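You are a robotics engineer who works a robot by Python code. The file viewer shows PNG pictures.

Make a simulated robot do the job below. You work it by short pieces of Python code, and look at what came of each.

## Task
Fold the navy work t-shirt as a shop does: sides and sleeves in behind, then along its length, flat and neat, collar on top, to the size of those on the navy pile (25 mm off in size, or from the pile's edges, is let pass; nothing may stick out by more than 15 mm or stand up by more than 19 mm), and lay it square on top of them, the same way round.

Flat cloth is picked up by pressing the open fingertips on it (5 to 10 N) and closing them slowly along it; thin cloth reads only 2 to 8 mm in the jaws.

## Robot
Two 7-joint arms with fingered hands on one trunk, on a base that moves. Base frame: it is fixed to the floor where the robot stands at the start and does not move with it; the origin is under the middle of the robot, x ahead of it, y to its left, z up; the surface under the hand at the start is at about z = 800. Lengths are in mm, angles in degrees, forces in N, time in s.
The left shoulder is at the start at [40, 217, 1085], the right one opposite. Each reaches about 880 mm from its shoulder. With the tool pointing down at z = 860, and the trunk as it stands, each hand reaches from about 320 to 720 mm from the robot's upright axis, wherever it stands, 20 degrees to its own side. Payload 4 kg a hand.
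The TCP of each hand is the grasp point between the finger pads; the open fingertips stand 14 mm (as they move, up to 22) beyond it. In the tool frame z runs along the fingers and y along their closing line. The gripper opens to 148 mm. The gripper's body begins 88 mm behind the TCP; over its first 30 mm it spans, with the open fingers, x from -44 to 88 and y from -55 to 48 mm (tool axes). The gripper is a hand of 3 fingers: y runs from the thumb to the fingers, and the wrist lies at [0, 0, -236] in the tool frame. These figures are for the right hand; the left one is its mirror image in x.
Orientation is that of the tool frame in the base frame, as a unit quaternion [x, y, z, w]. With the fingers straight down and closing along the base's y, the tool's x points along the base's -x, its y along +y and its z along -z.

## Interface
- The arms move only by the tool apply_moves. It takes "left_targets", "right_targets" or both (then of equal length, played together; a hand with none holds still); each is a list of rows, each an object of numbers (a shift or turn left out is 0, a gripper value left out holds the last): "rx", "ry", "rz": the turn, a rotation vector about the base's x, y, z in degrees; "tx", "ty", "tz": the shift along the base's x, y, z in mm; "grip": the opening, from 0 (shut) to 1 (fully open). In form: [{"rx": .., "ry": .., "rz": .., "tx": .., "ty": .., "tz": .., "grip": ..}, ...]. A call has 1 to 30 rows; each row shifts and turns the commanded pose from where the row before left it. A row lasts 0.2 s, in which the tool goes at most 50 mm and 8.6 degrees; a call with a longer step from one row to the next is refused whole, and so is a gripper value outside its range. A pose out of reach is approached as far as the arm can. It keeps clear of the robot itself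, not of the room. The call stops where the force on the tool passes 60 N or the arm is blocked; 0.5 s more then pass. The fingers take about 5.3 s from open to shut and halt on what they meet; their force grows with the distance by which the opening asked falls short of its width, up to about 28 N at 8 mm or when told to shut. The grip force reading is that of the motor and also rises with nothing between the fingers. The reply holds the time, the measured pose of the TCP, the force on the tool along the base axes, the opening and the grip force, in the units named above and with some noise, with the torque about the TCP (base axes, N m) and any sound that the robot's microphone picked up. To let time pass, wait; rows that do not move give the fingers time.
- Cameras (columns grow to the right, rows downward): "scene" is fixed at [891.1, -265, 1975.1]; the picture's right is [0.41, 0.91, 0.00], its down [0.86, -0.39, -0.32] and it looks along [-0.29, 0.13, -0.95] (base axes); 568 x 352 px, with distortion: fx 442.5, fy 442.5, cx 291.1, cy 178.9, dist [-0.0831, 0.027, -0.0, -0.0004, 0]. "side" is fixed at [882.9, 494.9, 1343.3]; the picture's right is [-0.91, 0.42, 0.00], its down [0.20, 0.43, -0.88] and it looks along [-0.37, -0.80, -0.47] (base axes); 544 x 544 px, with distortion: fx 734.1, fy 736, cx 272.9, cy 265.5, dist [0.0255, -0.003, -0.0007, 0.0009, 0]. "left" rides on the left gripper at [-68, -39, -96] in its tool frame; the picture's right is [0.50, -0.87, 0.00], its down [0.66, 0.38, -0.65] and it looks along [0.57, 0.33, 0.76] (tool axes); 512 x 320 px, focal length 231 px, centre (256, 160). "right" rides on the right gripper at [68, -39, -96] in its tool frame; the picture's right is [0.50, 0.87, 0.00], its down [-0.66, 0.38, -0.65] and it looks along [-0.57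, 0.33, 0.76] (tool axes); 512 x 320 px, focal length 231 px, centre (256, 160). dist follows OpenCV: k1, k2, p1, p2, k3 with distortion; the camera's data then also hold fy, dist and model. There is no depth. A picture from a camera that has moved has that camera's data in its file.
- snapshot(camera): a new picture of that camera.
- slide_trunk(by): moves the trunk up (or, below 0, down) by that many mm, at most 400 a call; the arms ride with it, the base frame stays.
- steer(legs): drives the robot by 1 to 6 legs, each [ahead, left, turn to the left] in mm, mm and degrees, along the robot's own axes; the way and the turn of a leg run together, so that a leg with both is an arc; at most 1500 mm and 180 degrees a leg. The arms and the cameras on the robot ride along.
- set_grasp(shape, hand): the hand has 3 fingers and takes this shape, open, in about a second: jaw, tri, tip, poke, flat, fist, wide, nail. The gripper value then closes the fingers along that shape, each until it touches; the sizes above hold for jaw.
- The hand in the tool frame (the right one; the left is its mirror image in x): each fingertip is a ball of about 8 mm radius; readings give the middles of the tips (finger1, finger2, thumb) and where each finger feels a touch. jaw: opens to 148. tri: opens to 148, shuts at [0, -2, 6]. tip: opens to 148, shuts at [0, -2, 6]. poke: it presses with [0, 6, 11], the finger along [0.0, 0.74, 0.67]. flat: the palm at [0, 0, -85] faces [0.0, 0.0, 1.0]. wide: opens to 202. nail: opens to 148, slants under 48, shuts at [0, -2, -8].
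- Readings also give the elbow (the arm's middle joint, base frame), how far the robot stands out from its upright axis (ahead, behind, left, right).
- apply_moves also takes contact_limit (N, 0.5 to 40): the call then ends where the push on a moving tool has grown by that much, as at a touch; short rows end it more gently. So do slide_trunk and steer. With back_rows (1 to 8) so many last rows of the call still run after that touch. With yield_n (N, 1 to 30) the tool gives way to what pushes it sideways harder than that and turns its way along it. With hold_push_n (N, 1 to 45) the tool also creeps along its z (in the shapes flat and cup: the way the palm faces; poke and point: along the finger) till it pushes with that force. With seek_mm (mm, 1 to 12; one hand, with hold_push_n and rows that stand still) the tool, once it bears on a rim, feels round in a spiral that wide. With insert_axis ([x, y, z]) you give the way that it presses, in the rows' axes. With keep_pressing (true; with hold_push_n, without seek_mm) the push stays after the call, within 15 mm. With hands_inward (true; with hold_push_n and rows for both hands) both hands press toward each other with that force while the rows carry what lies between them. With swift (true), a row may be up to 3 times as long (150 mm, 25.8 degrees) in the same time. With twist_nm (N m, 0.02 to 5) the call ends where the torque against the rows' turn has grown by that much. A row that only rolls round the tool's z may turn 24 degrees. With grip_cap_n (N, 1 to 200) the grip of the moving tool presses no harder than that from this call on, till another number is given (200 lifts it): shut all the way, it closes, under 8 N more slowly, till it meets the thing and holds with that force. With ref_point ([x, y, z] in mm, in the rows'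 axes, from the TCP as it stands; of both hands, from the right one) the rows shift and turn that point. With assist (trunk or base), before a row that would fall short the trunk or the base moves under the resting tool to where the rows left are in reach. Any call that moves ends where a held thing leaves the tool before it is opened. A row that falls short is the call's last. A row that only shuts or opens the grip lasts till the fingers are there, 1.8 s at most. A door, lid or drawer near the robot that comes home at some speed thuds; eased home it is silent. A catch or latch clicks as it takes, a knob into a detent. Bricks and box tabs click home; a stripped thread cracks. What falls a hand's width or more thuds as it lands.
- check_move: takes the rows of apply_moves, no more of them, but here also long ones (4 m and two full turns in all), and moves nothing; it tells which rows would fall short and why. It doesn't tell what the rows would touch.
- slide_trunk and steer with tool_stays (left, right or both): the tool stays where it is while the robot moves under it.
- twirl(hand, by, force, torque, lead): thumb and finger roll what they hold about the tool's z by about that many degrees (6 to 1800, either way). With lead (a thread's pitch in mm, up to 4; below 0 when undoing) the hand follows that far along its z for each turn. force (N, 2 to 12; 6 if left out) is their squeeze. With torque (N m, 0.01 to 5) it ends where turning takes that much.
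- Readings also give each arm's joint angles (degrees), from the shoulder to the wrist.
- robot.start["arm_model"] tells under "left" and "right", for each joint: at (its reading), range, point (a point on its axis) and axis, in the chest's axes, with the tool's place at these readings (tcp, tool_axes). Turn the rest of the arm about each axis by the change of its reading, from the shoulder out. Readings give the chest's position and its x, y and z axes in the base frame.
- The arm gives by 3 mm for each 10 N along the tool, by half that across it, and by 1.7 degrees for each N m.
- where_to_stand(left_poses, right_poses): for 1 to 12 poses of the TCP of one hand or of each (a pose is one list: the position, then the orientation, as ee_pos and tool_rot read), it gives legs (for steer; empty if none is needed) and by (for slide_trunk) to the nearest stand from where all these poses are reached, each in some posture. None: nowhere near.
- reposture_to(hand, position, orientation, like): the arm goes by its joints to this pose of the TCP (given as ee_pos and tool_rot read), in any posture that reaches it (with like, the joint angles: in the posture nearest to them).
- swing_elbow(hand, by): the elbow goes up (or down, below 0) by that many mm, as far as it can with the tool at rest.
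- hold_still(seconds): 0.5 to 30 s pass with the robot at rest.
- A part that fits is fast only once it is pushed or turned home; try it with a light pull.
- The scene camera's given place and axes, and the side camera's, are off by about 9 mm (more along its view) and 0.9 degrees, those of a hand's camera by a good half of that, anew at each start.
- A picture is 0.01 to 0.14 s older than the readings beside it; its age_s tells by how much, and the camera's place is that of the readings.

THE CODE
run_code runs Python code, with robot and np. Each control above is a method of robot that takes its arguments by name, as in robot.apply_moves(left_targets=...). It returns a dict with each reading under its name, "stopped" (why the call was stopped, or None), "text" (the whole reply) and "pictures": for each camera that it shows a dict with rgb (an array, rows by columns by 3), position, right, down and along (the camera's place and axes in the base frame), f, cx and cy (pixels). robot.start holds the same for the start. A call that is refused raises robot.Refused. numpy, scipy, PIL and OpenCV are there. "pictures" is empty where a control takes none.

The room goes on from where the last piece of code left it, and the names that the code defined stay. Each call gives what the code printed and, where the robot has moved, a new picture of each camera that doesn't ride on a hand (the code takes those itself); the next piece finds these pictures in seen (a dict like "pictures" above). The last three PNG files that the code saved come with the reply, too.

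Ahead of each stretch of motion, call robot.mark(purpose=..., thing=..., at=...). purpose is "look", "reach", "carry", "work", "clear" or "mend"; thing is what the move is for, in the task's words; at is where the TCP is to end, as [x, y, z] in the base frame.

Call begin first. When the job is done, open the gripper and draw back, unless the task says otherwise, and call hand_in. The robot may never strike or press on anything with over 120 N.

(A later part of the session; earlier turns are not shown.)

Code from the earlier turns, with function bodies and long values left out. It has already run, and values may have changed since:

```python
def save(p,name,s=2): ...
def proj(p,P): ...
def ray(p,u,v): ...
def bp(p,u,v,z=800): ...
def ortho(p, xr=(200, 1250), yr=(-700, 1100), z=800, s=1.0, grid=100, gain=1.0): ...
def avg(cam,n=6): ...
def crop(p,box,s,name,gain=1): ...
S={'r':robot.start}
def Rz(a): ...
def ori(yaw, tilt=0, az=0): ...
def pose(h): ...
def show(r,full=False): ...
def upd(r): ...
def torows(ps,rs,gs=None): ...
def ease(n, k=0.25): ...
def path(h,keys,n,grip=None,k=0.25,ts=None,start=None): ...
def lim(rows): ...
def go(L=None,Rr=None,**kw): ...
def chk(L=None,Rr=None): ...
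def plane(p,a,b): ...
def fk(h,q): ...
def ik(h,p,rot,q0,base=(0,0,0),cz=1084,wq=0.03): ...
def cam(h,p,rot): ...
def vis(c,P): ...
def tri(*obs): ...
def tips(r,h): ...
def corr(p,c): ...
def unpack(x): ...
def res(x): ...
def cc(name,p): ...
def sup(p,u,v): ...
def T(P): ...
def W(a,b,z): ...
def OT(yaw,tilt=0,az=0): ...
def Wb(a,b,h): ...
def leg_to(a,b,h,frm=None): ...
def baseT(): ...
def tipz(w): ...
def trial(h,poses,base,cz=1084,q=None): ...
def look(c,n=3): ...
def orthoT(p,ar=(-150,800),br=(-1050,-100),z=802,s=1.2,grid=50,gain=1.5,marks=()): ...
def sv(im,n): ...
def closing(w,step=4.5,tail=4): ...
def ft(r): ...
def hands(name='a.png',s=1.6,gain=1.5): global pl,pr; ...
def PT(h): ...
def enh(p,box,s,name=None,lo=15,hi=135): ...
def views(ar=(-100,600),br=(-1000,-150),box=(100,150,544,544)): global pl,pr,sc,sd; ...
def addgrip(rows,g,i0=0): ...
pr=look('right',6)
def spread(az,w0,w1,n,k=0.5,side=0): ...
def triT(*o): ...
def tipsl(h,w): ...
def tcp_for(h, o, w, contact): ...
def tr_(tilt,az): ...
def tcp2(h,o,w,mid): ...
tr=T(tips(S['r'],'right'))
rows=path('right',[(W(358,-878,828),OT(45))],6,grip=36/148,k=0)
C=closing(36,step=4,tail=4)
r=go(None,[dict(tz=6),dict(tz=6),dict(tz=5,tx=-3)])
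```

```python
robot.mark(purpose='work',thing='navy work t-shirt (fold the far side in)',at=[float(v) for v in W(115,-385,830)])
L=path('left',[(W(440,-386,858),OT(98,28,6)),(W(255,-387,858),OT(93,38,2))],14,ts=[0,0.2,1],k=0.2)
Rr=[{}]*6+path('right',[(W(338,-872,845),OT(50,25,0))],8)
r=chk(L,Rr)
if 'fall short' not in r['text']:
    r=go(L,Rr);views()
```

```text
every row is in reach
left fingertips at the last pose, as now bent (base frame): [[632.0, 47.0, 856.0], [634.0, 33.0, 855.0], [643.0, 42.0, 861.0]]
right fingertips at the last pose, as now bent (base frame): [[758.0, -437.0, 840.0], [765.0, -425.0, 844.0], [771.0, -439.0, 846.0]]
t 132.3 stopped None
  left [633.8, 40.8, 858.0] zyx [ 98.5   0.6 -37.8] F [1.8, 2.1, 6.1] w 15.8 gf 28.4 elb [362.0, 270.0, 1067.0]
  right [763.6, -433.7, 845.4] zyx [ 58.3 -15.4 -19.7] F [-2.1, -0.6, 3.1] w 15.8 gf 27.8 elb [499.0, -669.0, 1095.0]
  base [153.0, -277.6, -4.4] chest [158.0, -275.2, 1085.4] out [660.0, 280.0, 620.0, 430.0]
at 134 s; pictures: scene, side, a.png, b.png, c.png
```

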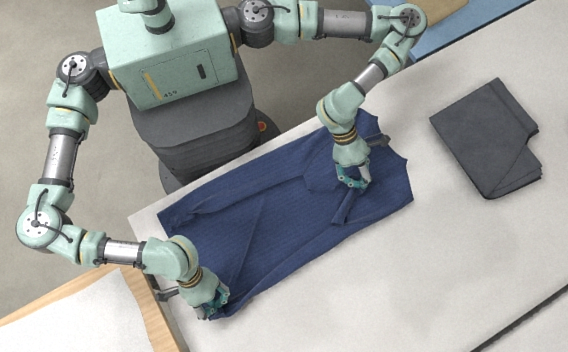

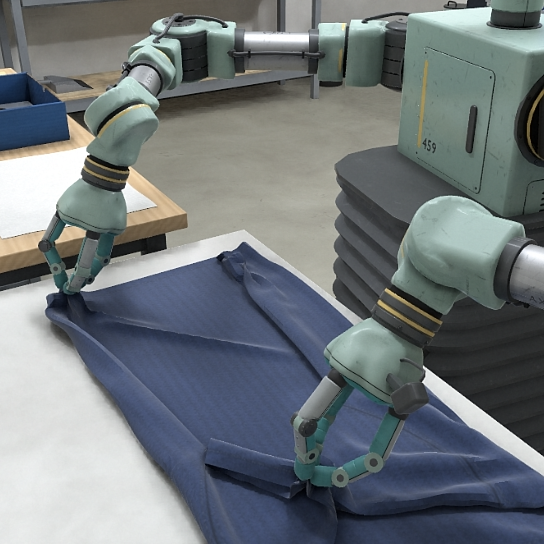

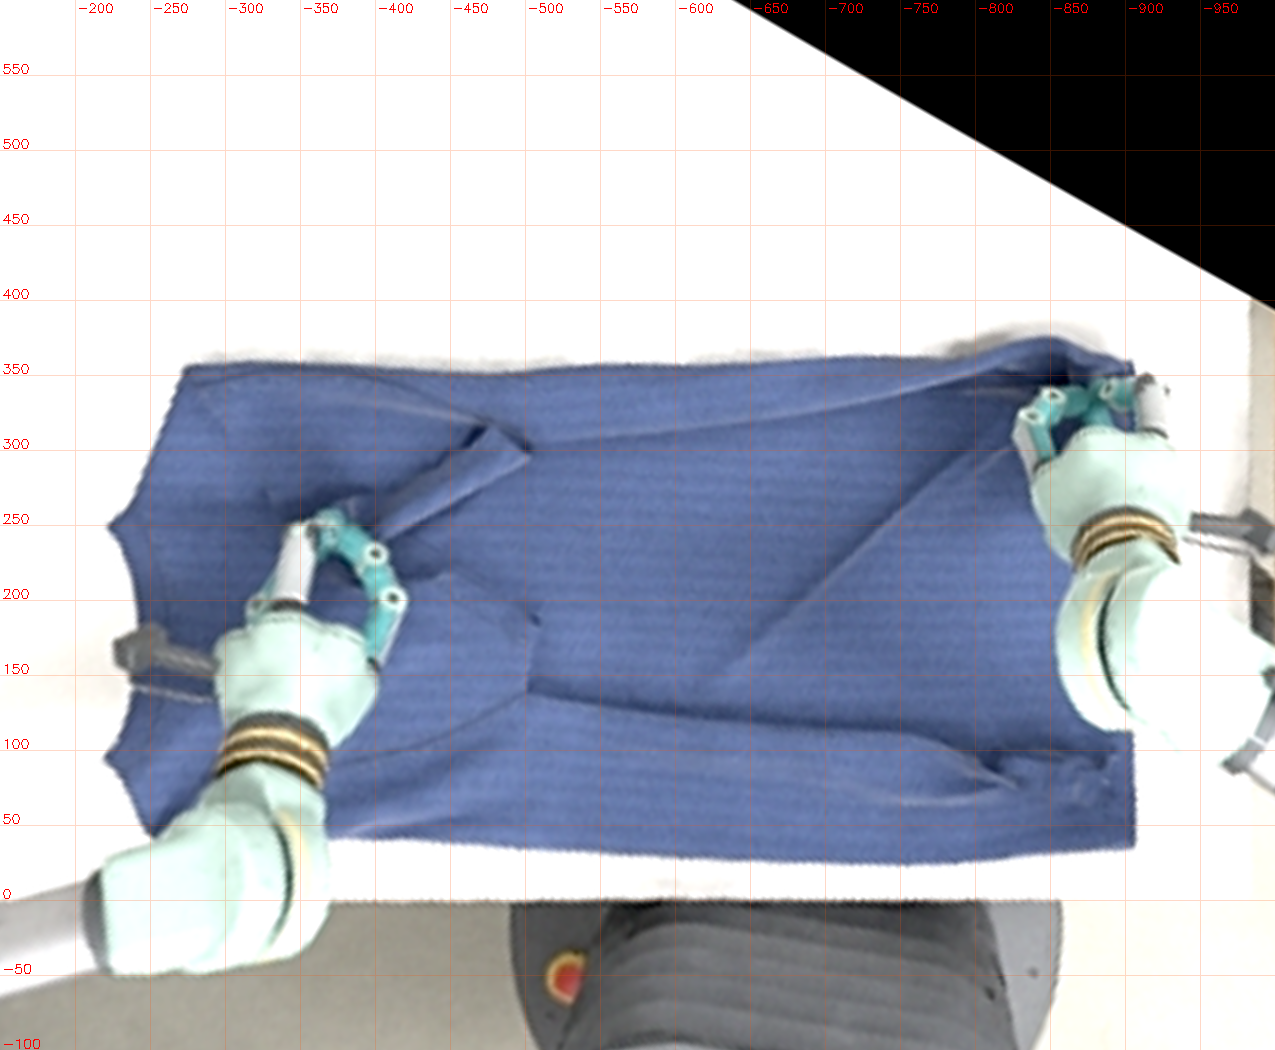

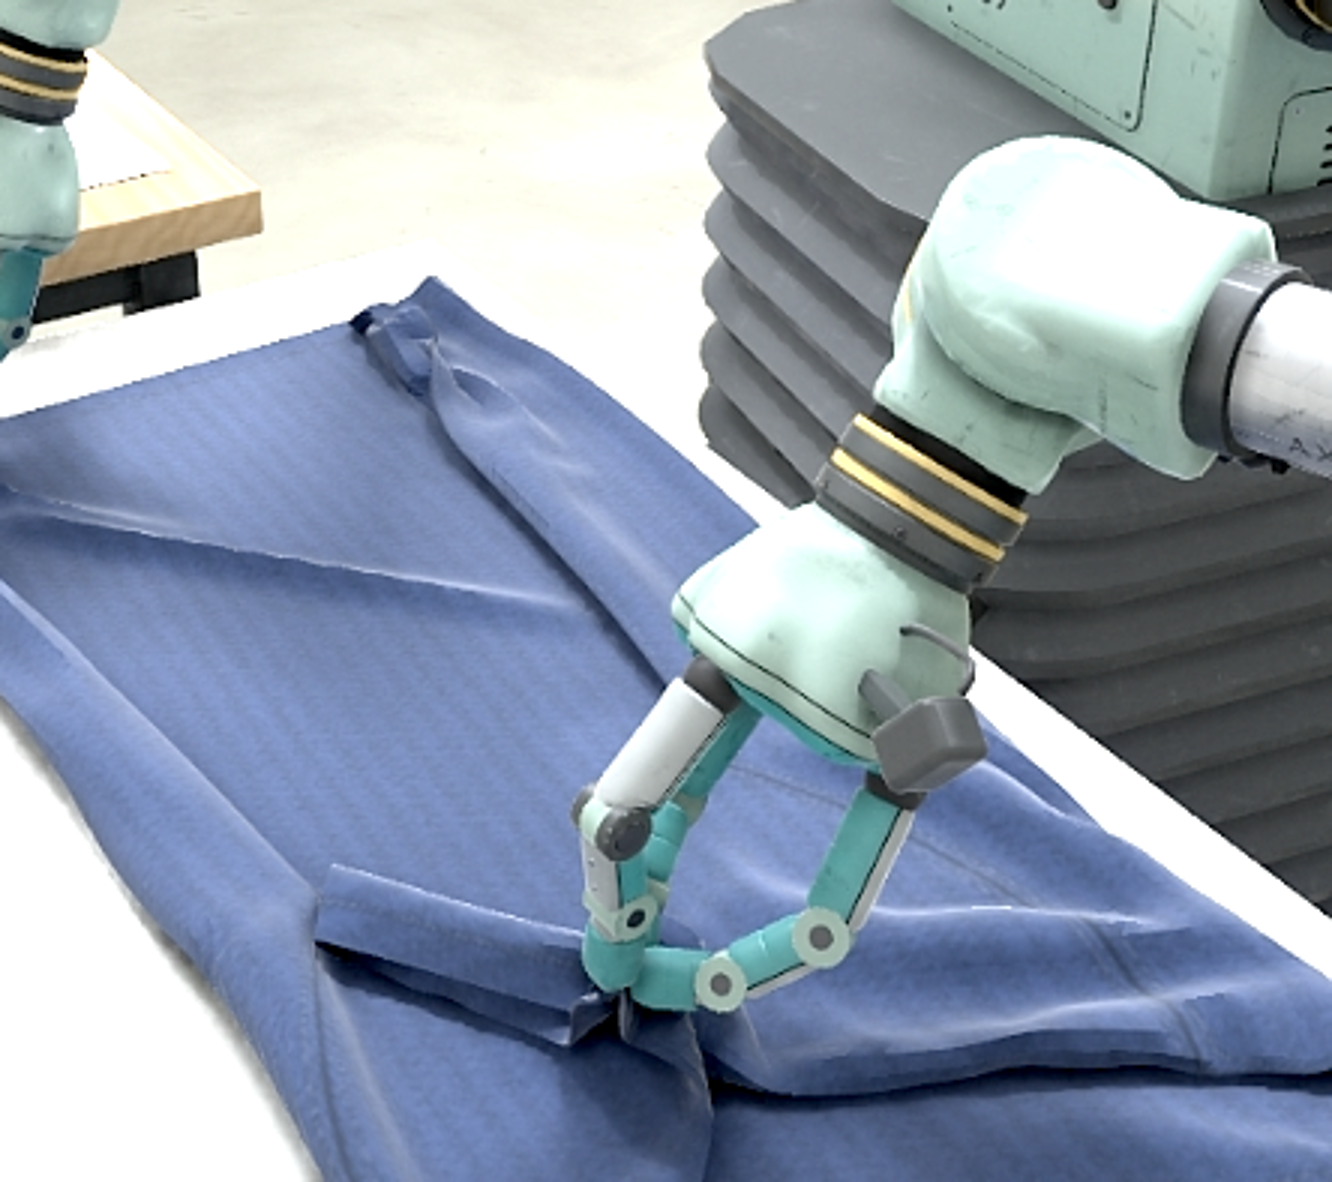

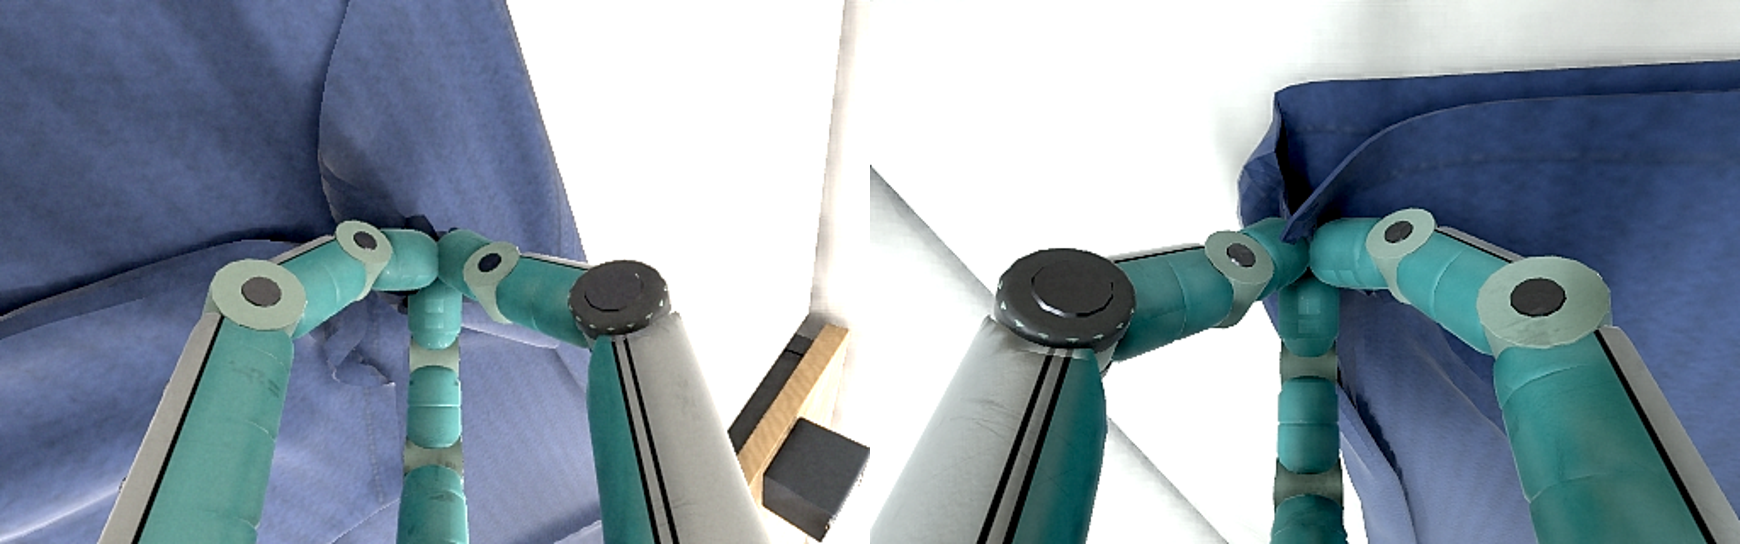

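```python
print(baseT(), PT('left'), PT('right'))
print(S['r']['text'])
```

```text
[-255.1 -656.9  -10. ] [ 254.36145772 -386.72801613  858.        ] [ 337.47067598 -871.59000458  845.4       ]
time_s: 132.3
left_ee_pos: [633.8, 40.8, 858.0]
left_tool_rot: [0.718, -0.616, 0.215, -0.242]
left_contact_force: [1.8, 2.1, 6.1]
left_wrist_torque: [-0.34, 0.74, -0.24]
left_gripper_width: 15.8
left_finger_force: 28.4
left_shape: jaw
left_fingertips: [[-6.7, 1.9, 0.4], [7.6, 2.9, 1.7], [0.6, -9.3, 3.0]]
left_joint angles: [81.2, 74.3, -89.5, 139.3, -164.1, 95.3, 54.3]
left_elbow: [362.0, 270.0, 1067.0]
right_ee_pos: [763.6, -433.7, 845.4]
right_tool_rot: [-0.456, 0.864, -0.084, 0.198]
right_contact_force: [-2.1, -0.6, 3.1]
right_wrist_torque: [0.03, 0.01, 0.03]
right_gripper_width: 15.8
right_finger_force: 27.8
right_shape: jaw
right_fingertips: [[7.1, 4.6, 1.5], [-8.0, 3.7, 2.2], [0.3, -9.0, 1.6]]
right_joint angles: [92.1, 28.6, -97.8, 93.9, -134.3, 82.8, 76.6]
right_elbow: [499.0, -669.0, 1095.0]
left joints allow a turn about the tool's z of: [250.0, -120.0]
right joints allow a turn about the tool's z of: [120.0, -270.0]
trunk travel left (down, up): [-255.0, 251.0]
robot x, y, heading: [153.0, -277.6, -4.4]
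stands out: [660.0, 280.0, 620.0, 430.0]
chest position: [158.0, -275.2, 1085.4]
chest axes: [[0.9971, -0.0757, -0.0042], [0.0757, 0.9971, -0.0011], [0.0043, 0.0008, 1.0]]
at 134 s; pictures: none, as the robot has not moved
```

```python
views()
```

```text
at 138 s; pictures: a.png, b.png, c.png
```

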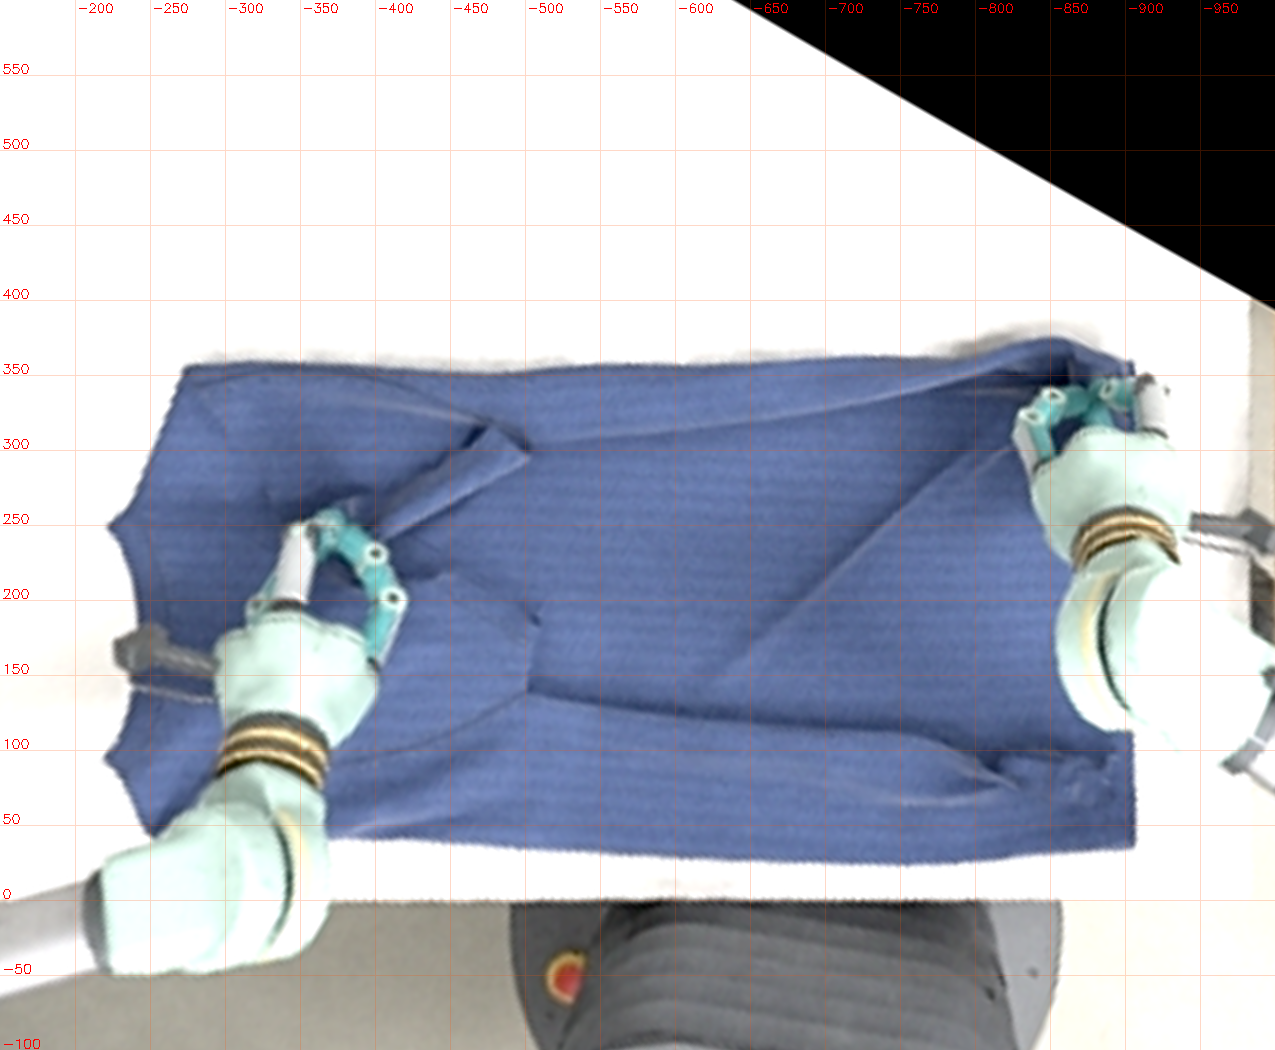

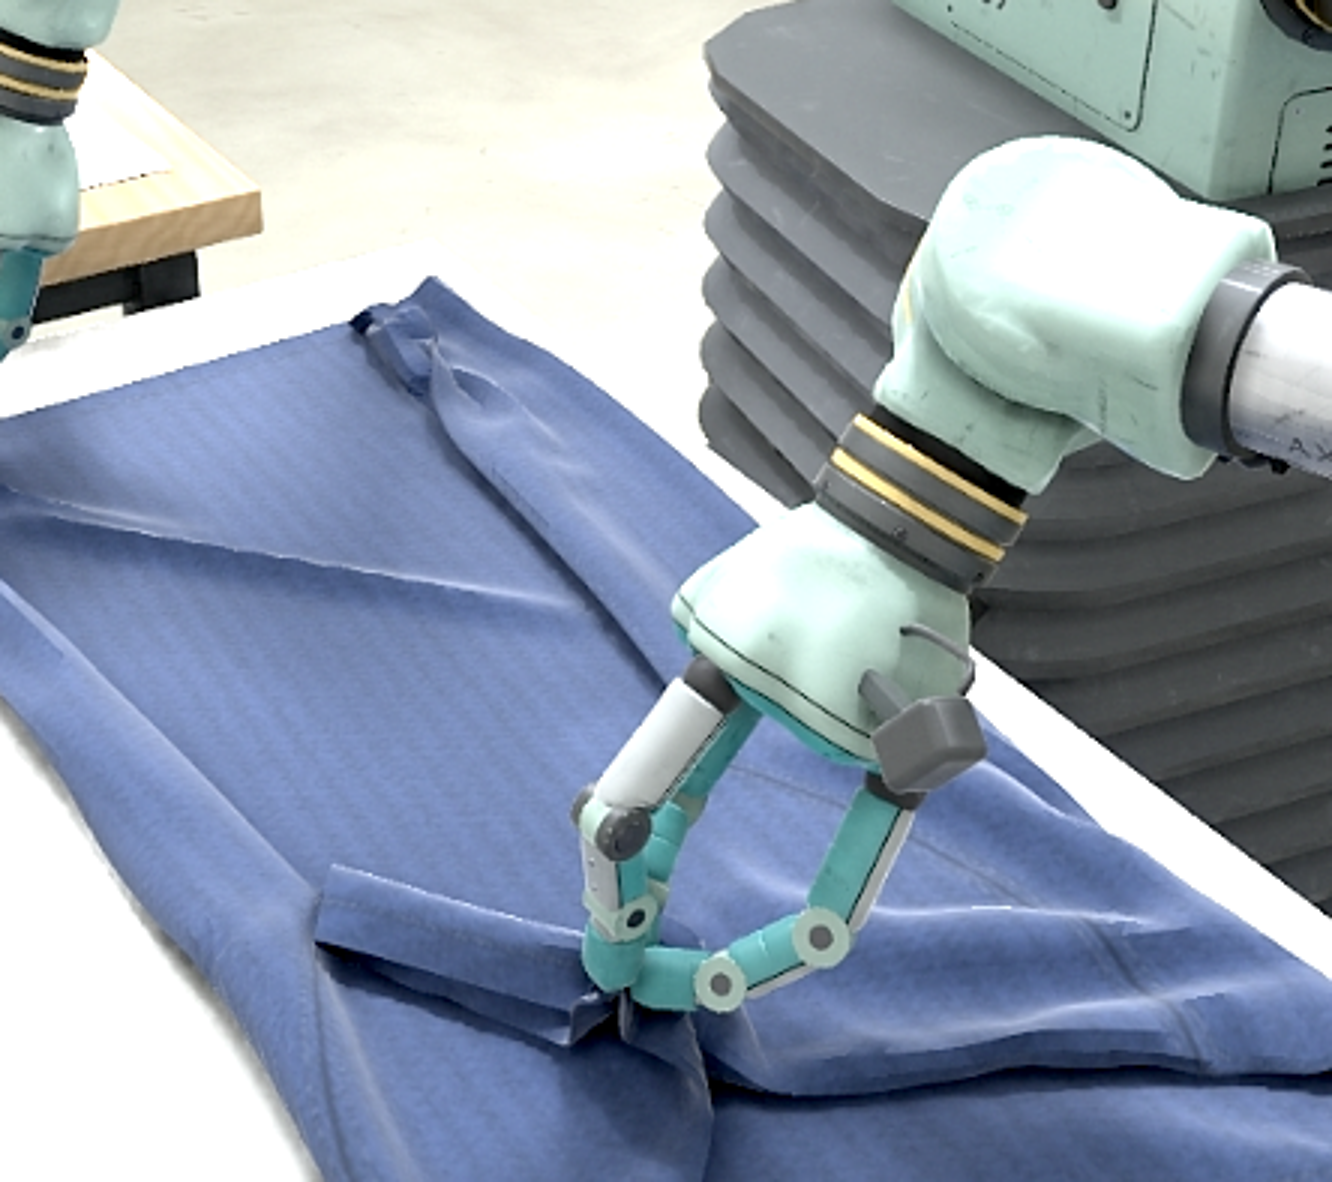

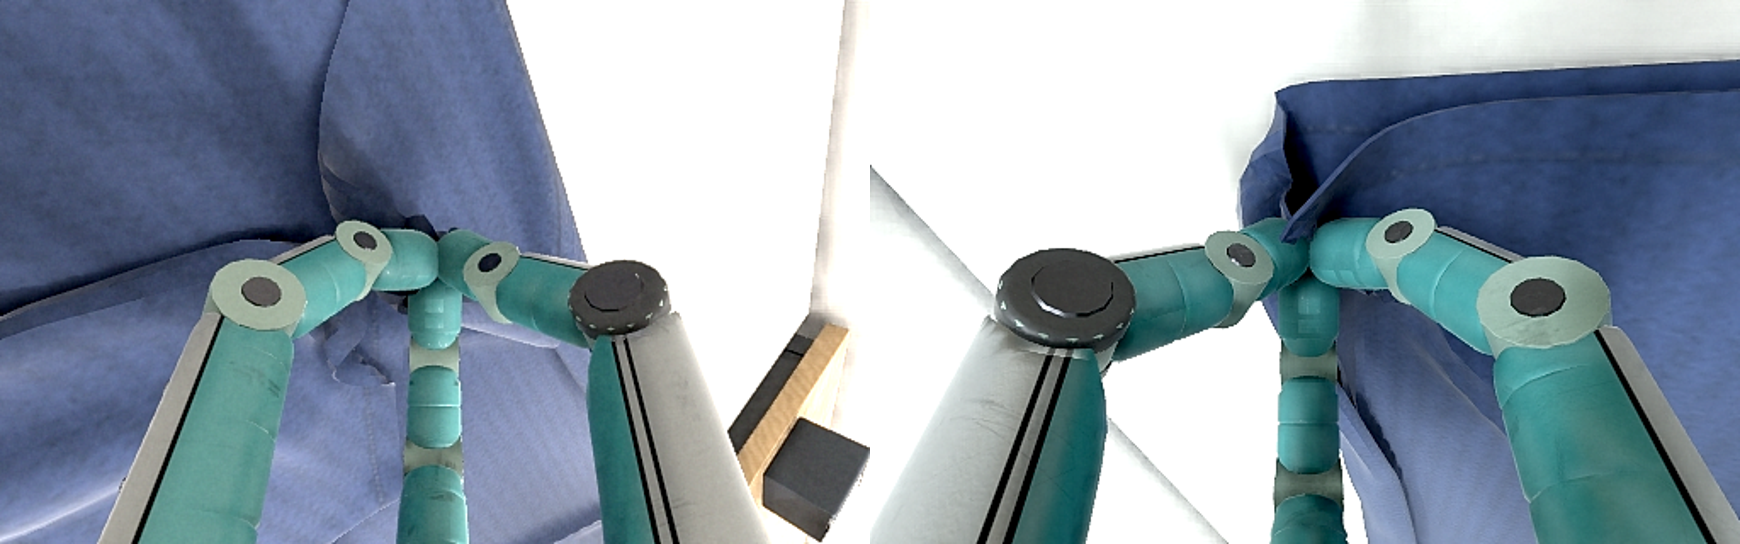

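```python
Lp=[((255,-387,858),OT(93,38,2)),((200,-387,848),OT(93,48,2)),((140,-387,832),OT(93,56,2))]
Rp=[((338,-872,845),OT(50,25,0)),((300,-872,840),OT(50,35,0)),((258,-872,828),OT(50,45,0))]
for base in [(-340,-650,12),(-380,-650,12),(-380,-650,0),(-400,-650,5),(-420,-640,5),(-400,-680,0)]:
    print(base); trial('left',Lp,base); trial('right',Rp,base)
```

```text
(-340, -650, 12)
  left (255, -387, 858) [  83.   35.  -87.  101. -153.   83.   40.] err 0 0 elbow [ -76. -184. 1048.]
  left (200, -387, 848) [ 107.   34. -127.  118. -161.   63.   84.] err 8 3 elbow [ -85. -183. 1161.]
  left (140, -387, 832) [  99.   47. -114.  126. -161.   68.   69.] err 36 13 elbow [-137. -129. 1114.]
  right (338, -872, 845) [  92.   52.  -98.   92. -133.   81.   73.] err 0 0 elbow [   41. -1067.  1091.]
  right (300, -872, 840) [  88.   60.  -98.  110. -150.   80.   89.] err 0 0 elbow [   12. -1102.  1076.]
  right (258, -872, 828) [ 115.   55. -140.  122. -161.   66.  124.] err 10 3 elbow [   12. -1092.  1158.]
(-380, -650, 12)
  left (255, -387, 858) [  82.   30.  -86.   91. -150.   79.   35.] err 0 0 elbow [ -98. -206. 1045.]
  left (200, -387, 848) [ 105.   31. -127.  110. -161.   60.   84.] err 2 1 elbow [-111. -197. 1152.]
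  left (140, -387, 832) [ 102.   41. -120.  119. -161.   64.   75.] err 30 11 elbow [-146. -156. 1131.]
  right (338, -872, 845) [  91.   48.  -97.   80. -129.   79.   66.] err 0 0 elbow [   18. -1042.  1087.]
  right (300, -872, 840) [  87.   56.  -96.  100. -146.   76.   84.] err 0 0 elbow [  -12. -1085.  1072.]
  right (258, -872, 828) [ 111.   53. -138.  115. -161.   62.  124.] err 3 1 elbow [  -16. -1080.  1151.]
(-380, -650, 0)
  left (255, -387, 858) [  82.   48.  -87.  103. -152.   82.   41.] err 0 0 elbow [ -75. -182. 1052.]
  left (200, -387, 848) [ 110.   47. -132.  119. -161.   64.   83.] err 8 3 elbow [ -85. -180. 1158.]
  left (140, -387, 832) [  97.   62. -112.  127. -161.   69.   65.] err 37 13 elbow [-146. -122. 1098.]
  right (338, -872, 845) [  89.   28.  -95.   64. -126.   77.   58.] err 0 0 elbow [   -3. -1011.  1080.]
  right (300, -872, 840) [  86.   38.  -93.   88. -143.   75.   78.] err 0 0 elbow [  -34. -1066.  1063.]
  right (258, -872, 828) [  91.   43. -108.  106. -161.   69.  105.] err 0 0 elbow [  -54. -1095.  1080.]
(-400, -650, 5)
  left (255, -387, 858) [  82.   38.  -86.   92. -150.   79.   36.] err 0 0 elbow [ -95. -202. 1047.]
  left (200, -387, 848) [ 107.   39. -129.  112. -161.   60.   84.] err 3 1 elbow [-107. -194. 1153.]
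  left (140, -387, 832) [ 102.   49. -121.  120. -161.   64.   74.] err 31 11 elbow [-146. -151. 1127.]
  right (338, -872, 845) [  89.   33.  -95.   63. -125.   77.   58.] err 0 0 elbow [   -5. -1007.  1080.]
  right (300, -872, 840) [  86.   43.  -93.   88. -143.   74.   78.] err 0 0 elbow [  -36. -1064.  1064.]
  right (258, -872, 828) [  89.   49. -106.  106. -161.   70.  103.] err 0 0 elbow [  -58. -1094.  1074.]
(-420, -640, 5)
  left (255, -387, 858) [  82.   35.  -85.   87. -149.   78.   34.] err 0 0 elbow [-102. -210. 1046.]
  left (200, -387, 848) [ 104.   37. -126.  108. -161.   61.   82.] err 0 0 elbow [-116. -194. 1142.]
  left (140, -387, 832) [ 107.   41. -128.  117. -161.   62.   82.] err 28 10 elbow [-138. -172. 1152.]
  right (338, -872, 845) [  88.   30.  -93.   54. -123.   76.   51.] err 0 0 elbow [ -19. -981. 1076.]
  right (300, -872, 840) [  85.   42.  -91.   82. -140.   72.   73.] err 0 0 elbow [  -52. -1046.  1060.]
  right (258, -872, 828) [  79.   49.  -91.  101. -161.   72.   91.] err 0 0 elbow [  -84. -1086.  1037.]
(-400, -680, 0)
  left (255, -387, 858) [  82.   49.  -85.   97. -148.   78.   36.] err 0 0 elbow [-100. -207. 1050.]
  left (200, -387, 848) [ 104.   53. -125.  115. -161.   62.   75.] err 4 1 elbow [-122. -188. 1130.]
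  left (140, -387, 832) [  73.   68.  -85.  123. -161.   66.   52.] err 30 11 elbow [-201. -136. 1040.]
  right (338, -872, 845) [  89.   21.  -94.   55. -125.   77.   56.] err 0 0 elbow [   -9. -1001.  1077.]
  right (300, -872, 840) [  86.   32.  -93.   82. -143.   75.   77.] err 0 0 elbow [  -36. -1065.  1061.]
  right (258, -872, 828) [  87.   38. -103.  101. -161.   72.  101.] err 0 0 elbow [  -56. -1099.  1065.]
at 138 s; pictures: none, as the robot has not moved
```

```python
def err(h,poses,base,cz,q=None):
    q=S['r'][h+'_joint angles'] if q is None else q
    E=[]
    for p,o in poses:
        q,e1,e2,pts=ik(h,W(*p),o,q,Wb(*base),cz);E.append(round(e1))
    return E,q.round()
for cz in (1084,1160):
  for base in [(-400,-650,5),(-440,-660,10),(-460,-680,15),(-440,-700,15)]:
    for (t,az) in [(48,2),(55,2),(55,-15)]:
        Lp=[((255,-387,858),OT(93,38,2)),((200,-387,848),OT(93,(38+t)/2,az/2)),((140,-387,832),OT(93,t,az))]
        print(cz,base,t,az,err('left',Lp,base,cz),err('right',Rp,base,cz)[0])
```

```text
1084 (-400, -650, 5) 48 2 ([0, 0, 14], array([ 108.,   43., -129.,  121., -161.,   65.,   82.])) [0, 0, 0]
1084 (-400, -650, 5) 55 2 ([0, 0, 29], array([ 104.,   48., -123.,  120., -161.,   65.,   76.])) [0, 0, 0]
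1084 (-400, -650, 5) 55 -15 ([0, 0, 8], array([  43.,   56.,  -51.,  121., -161.,   65.,   41.])) [0, 0, 0]
1084 (-440, -660, 10) 48 2 ([0, 0, 5], array([ 103.,   36., -126.,  110., -161.,   59.,   82.])) [0, 0, 0]
1084 (-440, -660, 10) 55 2 ([0, 0, 19], array([ 100.,   39., -121.,  109., -161.,   58.,   77.])) [0, 0, 0]
1084 (-440, -660, 10) 55 -15 ([0, 0, 0], array([  58.,   48.,  -68.,  111., -161.,   59.,   47.])) [0, 0, 0]
1084 (-460, -680, 15) 48 2 ([0, 0, 0], array([  87.,   35., -103.,  102., -161.,   64.,   60.])) [0, 0, 0]
1084 (-460, -680, 15) 55 2 ([0, 0, 13], array([  94.,   34., -114.,  101., -161.,   54.,   72.])) [0, 0, 0]
1084 (-460, -680, 15) 55 -15 ([0, 0, 0], array([  61.,   41.,  -68.,  100., -153.,   54.,   38.])) [0, 0, 0]
1084 (-440, -700, 15) 48 2 ([0, 0, 0], array([  92.,   38., -111.,  106., -161.,   60.,   66.])) [0, 0, 0]
1084 (-440, -700, 15) 55 2 ([0, 0, 14], array([  89.,   41., -106.,  104., -161.,   56.,   63.])) [0, 0, 0]
1084 (-440, -700, 15) 55 -15 ([0, 0, 0], array([  60.,   45.,  -69.,  103., -152.,   53.,   39.])) [0, 0, 0]
1160 (-400, -650, 5) 48 2 ([0, 2, 25], array([  95.,   44., -124.,  112., -161.,   60.,   78.])) [0, 0, 6]
1160 (-400, -650, 5) 55 2 ([0, 10, 38], array([  66.,   55.,  -86.,  111., -161.,   60.,   51.])) [0, 0, 6]
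1160 (-400, -650, 5) 55 -15 ([0, 4, 11], array([  21.,   44.,  -30.,  113., -161.,   61.,   22.])) [0, 0, 6]
1160 (-440, -660, 10) 48 2 ([0, 0, 15], array([  92.,   35., -122.,  102., -161.,   54.,   78.])) [0, 0, 2]
1160 (-440, -660, 10) 55 2 ([0, 0, 28], array([  82.,   41., -106.,  100., -161.,   54.,   64.])) [0, 0, 2]
1160 (-440, -660, 10) 55 -15 ([0, 0, 4], array([  39.,   41.,  -50.,  103., -161.,   55.,   31.])) [0, 0, 2]
1160 (-460, -680, 15) 48 2 ([0, 0, 7], array([  88.,   30., -117.,   94., -161.,   50.,   74.])) [0, 0, 2]
1160 (-460, -680, 15) 55 2 ([0, 0, 21], array([  78.,   35., -102.,   92., -161.,   49.,   60.])) [0, 0, 2]
1160 (-460, -680, 15) 55 -15 ([0, 0, 0], array([  53.,   38.,  -68.,   94., -157.,   45.,   39.])) [0, 0, 2]
1160 (-440, -700, 15) 48 2 ([0, 0, 9], array([  84.,   36., -111.,   97., -161.,   52.,   66.])) [0, 0, 5]
1160 (-440, -700, 15) 55 2 ([0, 0, 21], array([  67.,   41.,  -87.,   96., -161.,   51.,   47.])) [0, 0, 5]
1160 (-440, -700, 15) 55 -15 ([0, 0, 0], array([  52.,   42.,  -69.,   97., -156.,   43.,   41.])) [0, 0, 5]
at 138 s; pictures: none, as the robot has not moved
```

```python
robot.mark(purpose='work',thing='navy work t-shirt',at=[float(x) for x in W(175,-387,845)])
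r=upd(robot.steer(legs=[leg_to(-435,-695,14)],tool_stays='both'));show(r)
print(baseT(),PT('left'),PT('right'))
L=path('left',[(W(180,-387,846),OT(93,46,2))],8)
Rr=path('right',[(W(290,-872,838),OT(50,38,0))],8)
c=chk(L,Rr)
```

```text
t 142.6 stopped None
  left [632.8, 41.6, 858.7] zyx [ 98.7   0.5 -38.1] F [-0.9, 2.7, 4.9] w 15.8 gf 27.4 elb [222.0, 119.0, 1047.0]
  right [763.7, -432.5, 845.2] zyx [ 58.4 -15.5 -19.7] F [-1.3, -1.6, 2.4] w 15.8 gf 28.2 elb [442.0, -618.0, 1084.0]
  base [-21.4, -333.2, 19.7] chest [-16.5, -330.6, 1084.4] out [770.0, 280.0, 410.0, 500.0]
[-434.1 -695.3   14.1] [ 253.4438695  -385.83468985  858.7       ] [ 337.68673194 -870.40538657  845.2       ]
every row is in reach
left fingertips at the last pose, as now bent (base frame): [[557.0, 41.0, 843.0], [559.0, 28.0, 842.0], [567.0, 36.0, 850.0]]
right fingertips at the last pose, as now bent (base frame): [[711.0, -440.0, 832.0], [718.0, -428.0, 838.0], [723.0, -442.0, 841.0]]
at 143 s; pictures: scene, side
```

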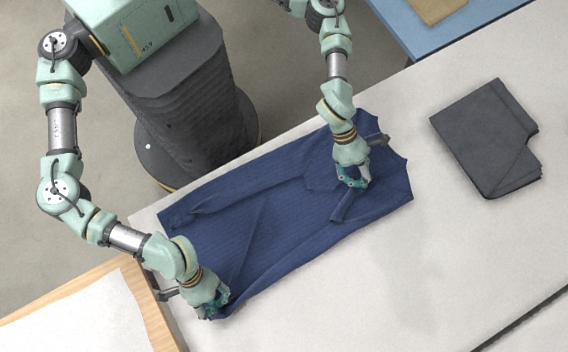

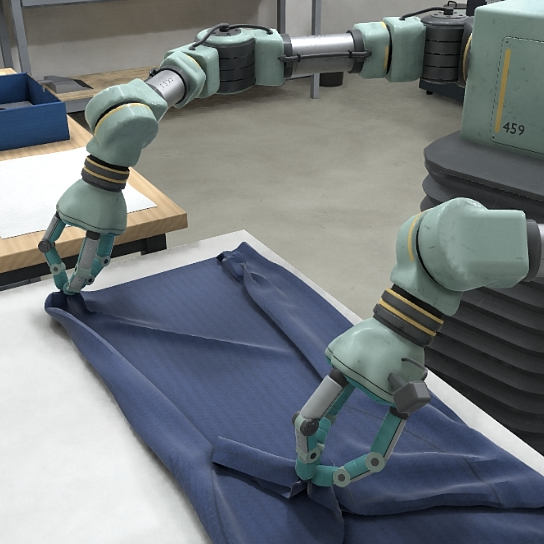

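```python
r=go(L,Rr)
views()
```

```text
t 148.6 stopped None
  left [559.3, 33.5, 846.6] zyx [ 98.3   0.6 -45.9] F [-0.9, 2.5, 5.2] w 15.8 gf 28.2 elb [160.0, 173.0, 1021.0]
  right [715.5, -437.2, 838.5] zyx [ 62.1 -23.3 -30.9] F [-1.5, -1.7, 2.7] w 15.8 gf 28.0 elb [417.0, -685.0, 1069.0]
  base [-21.4, -333.2, 19.7] chest [-17.1, -330.7, 1084.4] out [690.0, 280.0, 480.0, 550.0]
at 150 s; pictures: scene, side, a.png, b.png, c.png
```

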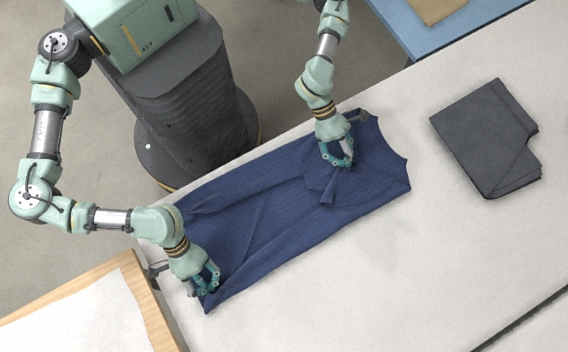

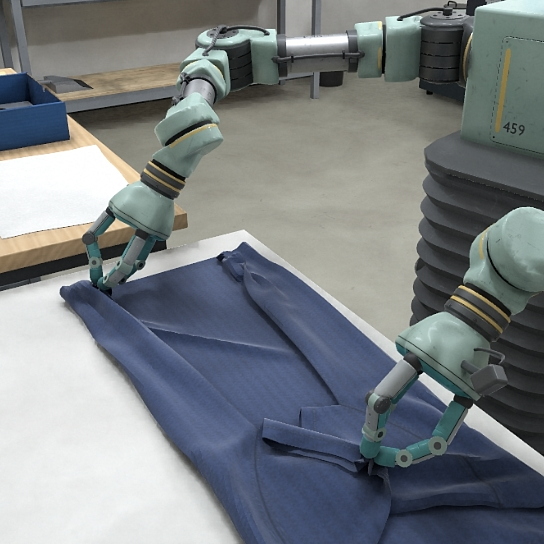

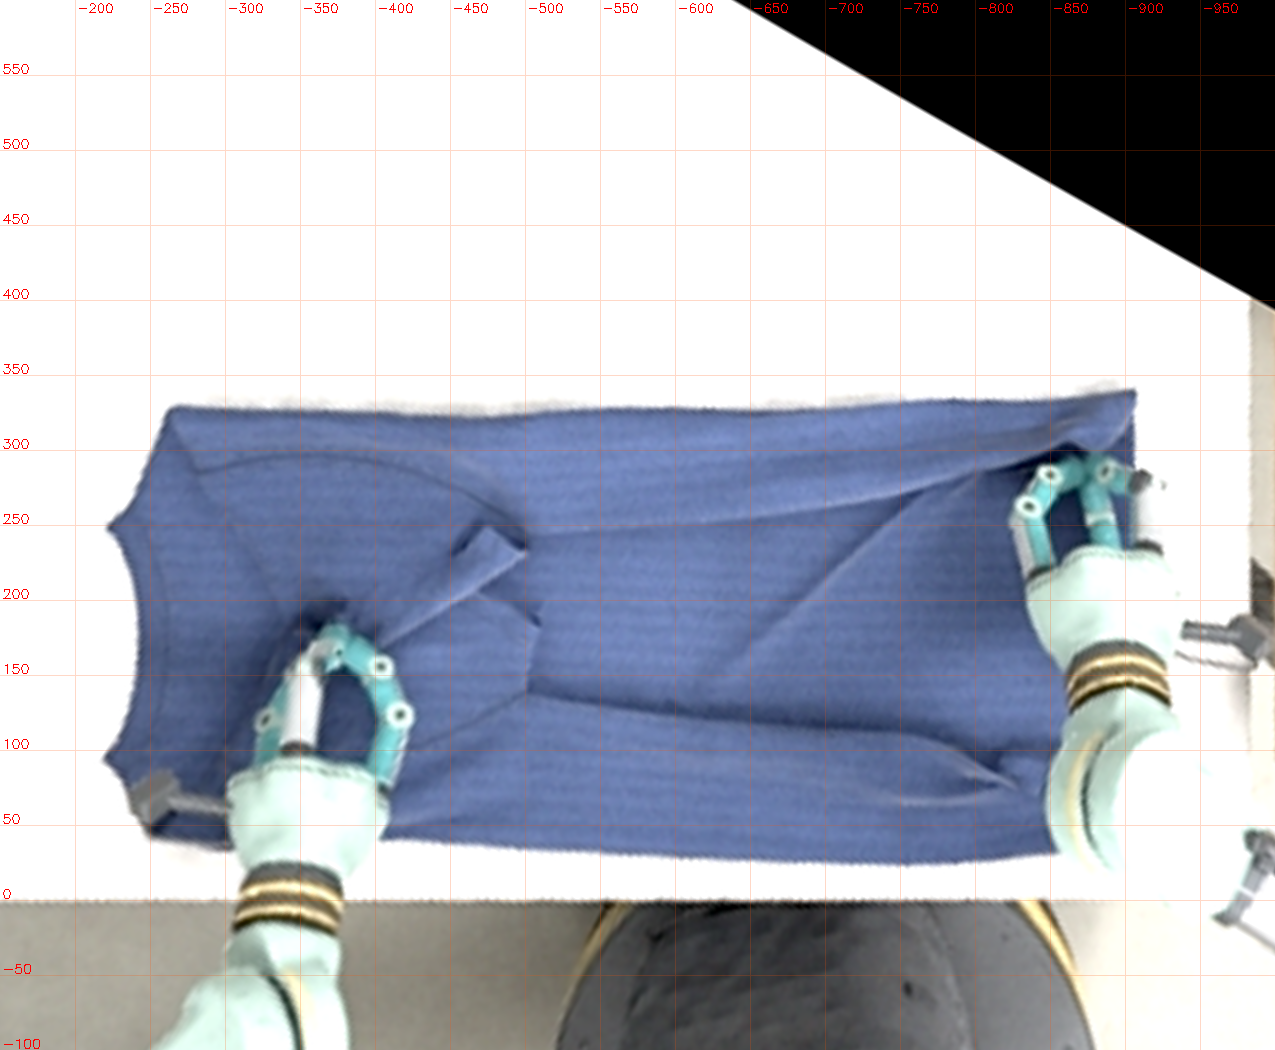

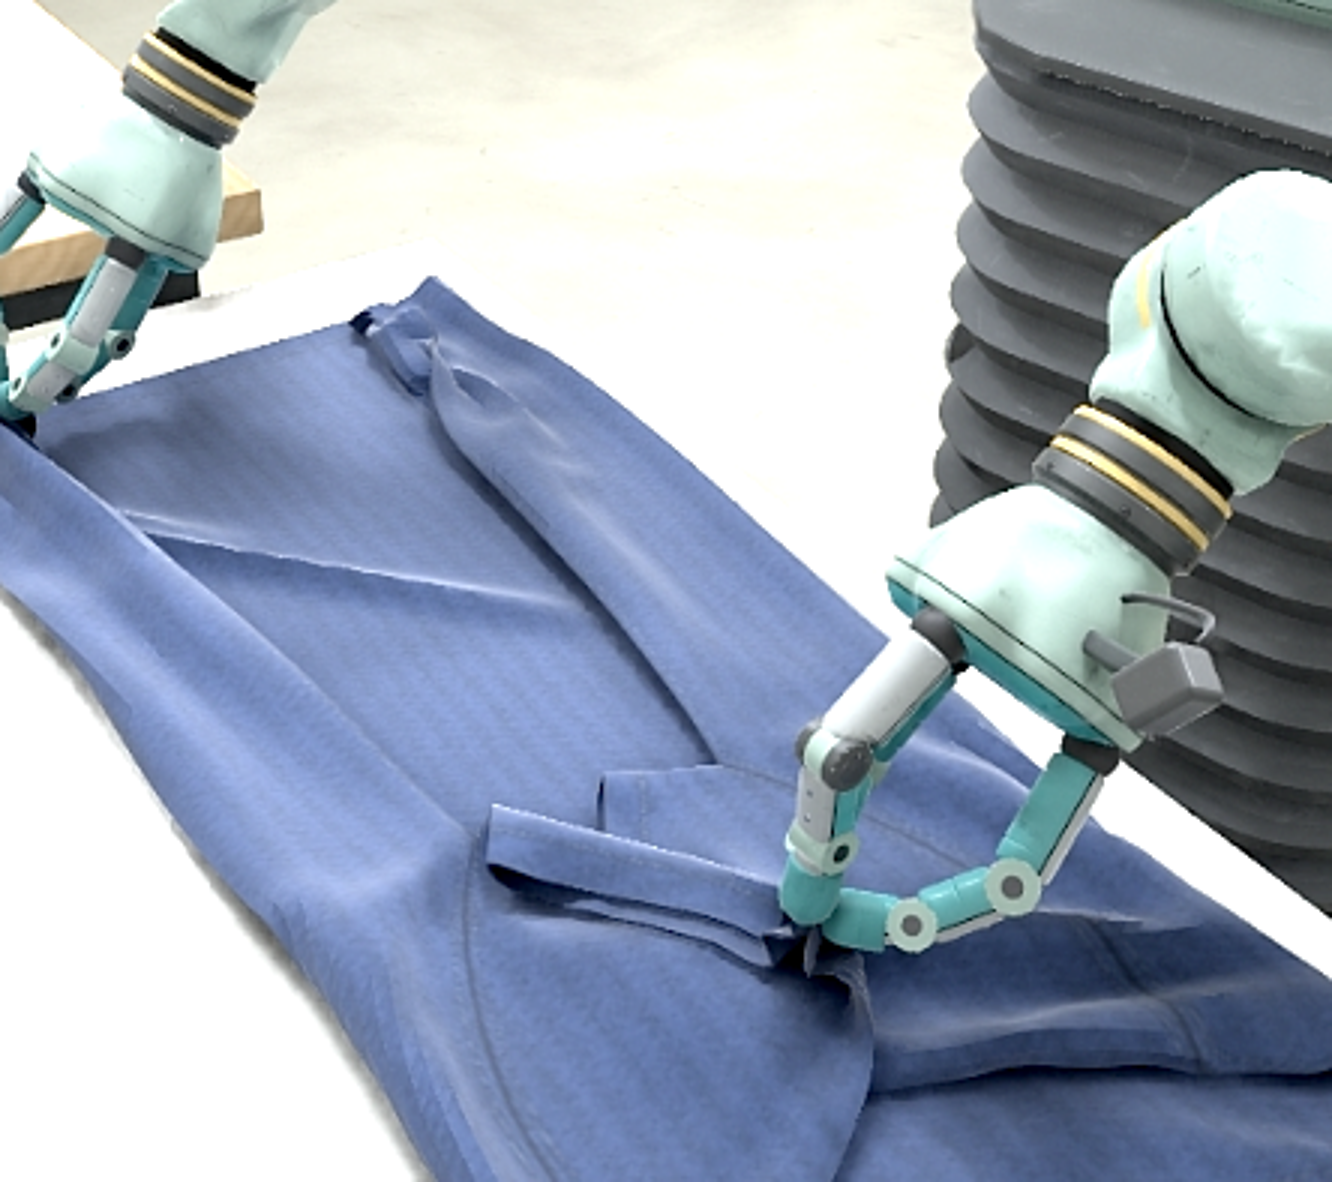

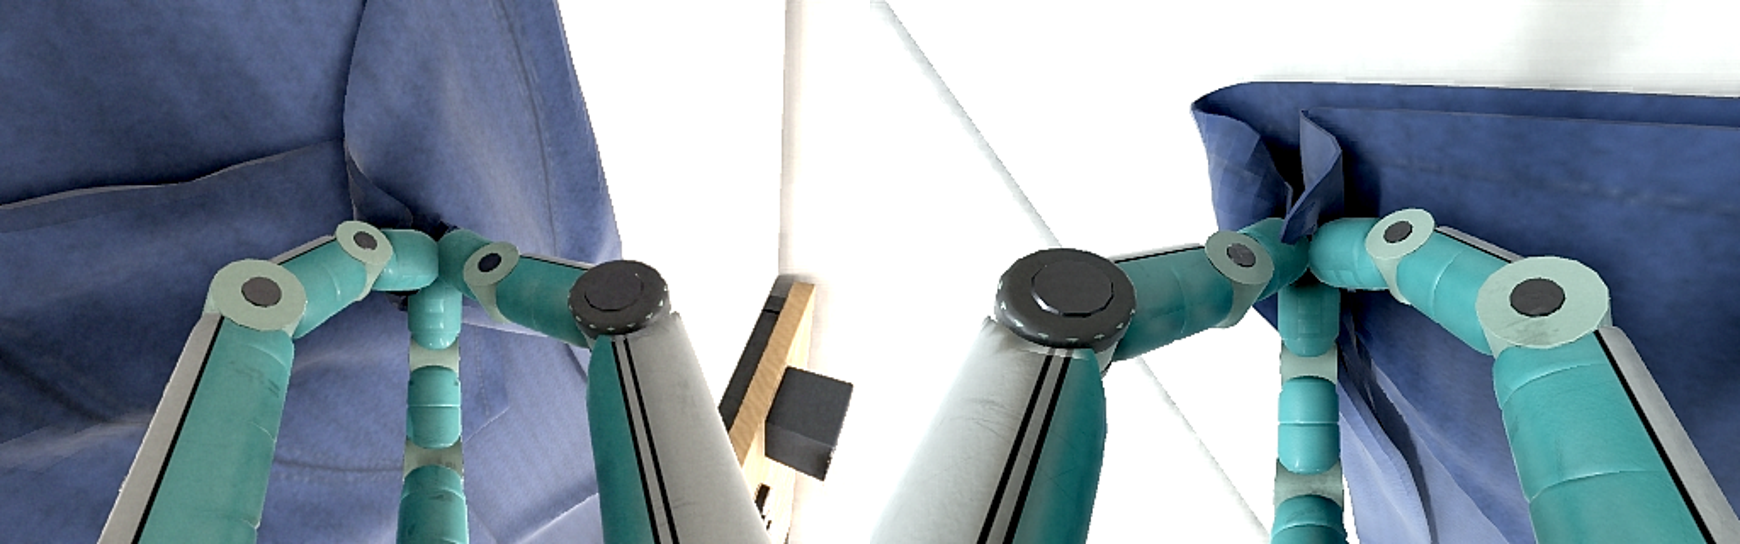

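```python
L=path('left',[(W(136,-387,833),OT(93,47,2))],7)
Rr=path('right',[(W(226,-871,831),OT(50,46,0))],7)
c=chk(L,Rr)
if 'every row is in reach' in c['text']:
    robot.mark(purpose='work',thing='navy work t-shirt',at=[float(x) for x in W(136,-387,833)])
    r=go(L,Rr); views()
```

```text
every row is in reach
left fingertips at the last pose, as now bent (base frame): [[514.0, 37.0, 830.0], [516.0, 23.0, 829.0], [524.0, 31.0, 837.0]]
right fingertips at the last pose, as now bent (base frame): [[649.0, -446.0, 824.0], [655.0, -434.0, 831.0], [659.0, -448.0, 834.0]]
t 155.8 stopped None
  left [515.7, 29.9, 832.2] zyx [ 98.2   0.7 -46.9] F [-0.8, 2.1, 5.7] w 15.8 gf 28.3 elb [136.0, 192.0, 1033.0]
  right [652.9, -443.0, 830.8] zyx [ 65.4 -27.7 -38.3] F [-2.0, -1.5, 2.7] w 15.5 gf 28.1 elb [413.0, -669.0, 1172.0]
  base [-21.4, -333.2, 19.7] chest [-17.4, -330.5, 1083.4] out [650.0, 280.0, 500.0, 550.0]
at 157 s; pictures: scene, side, a.png, b.png, c.png
```

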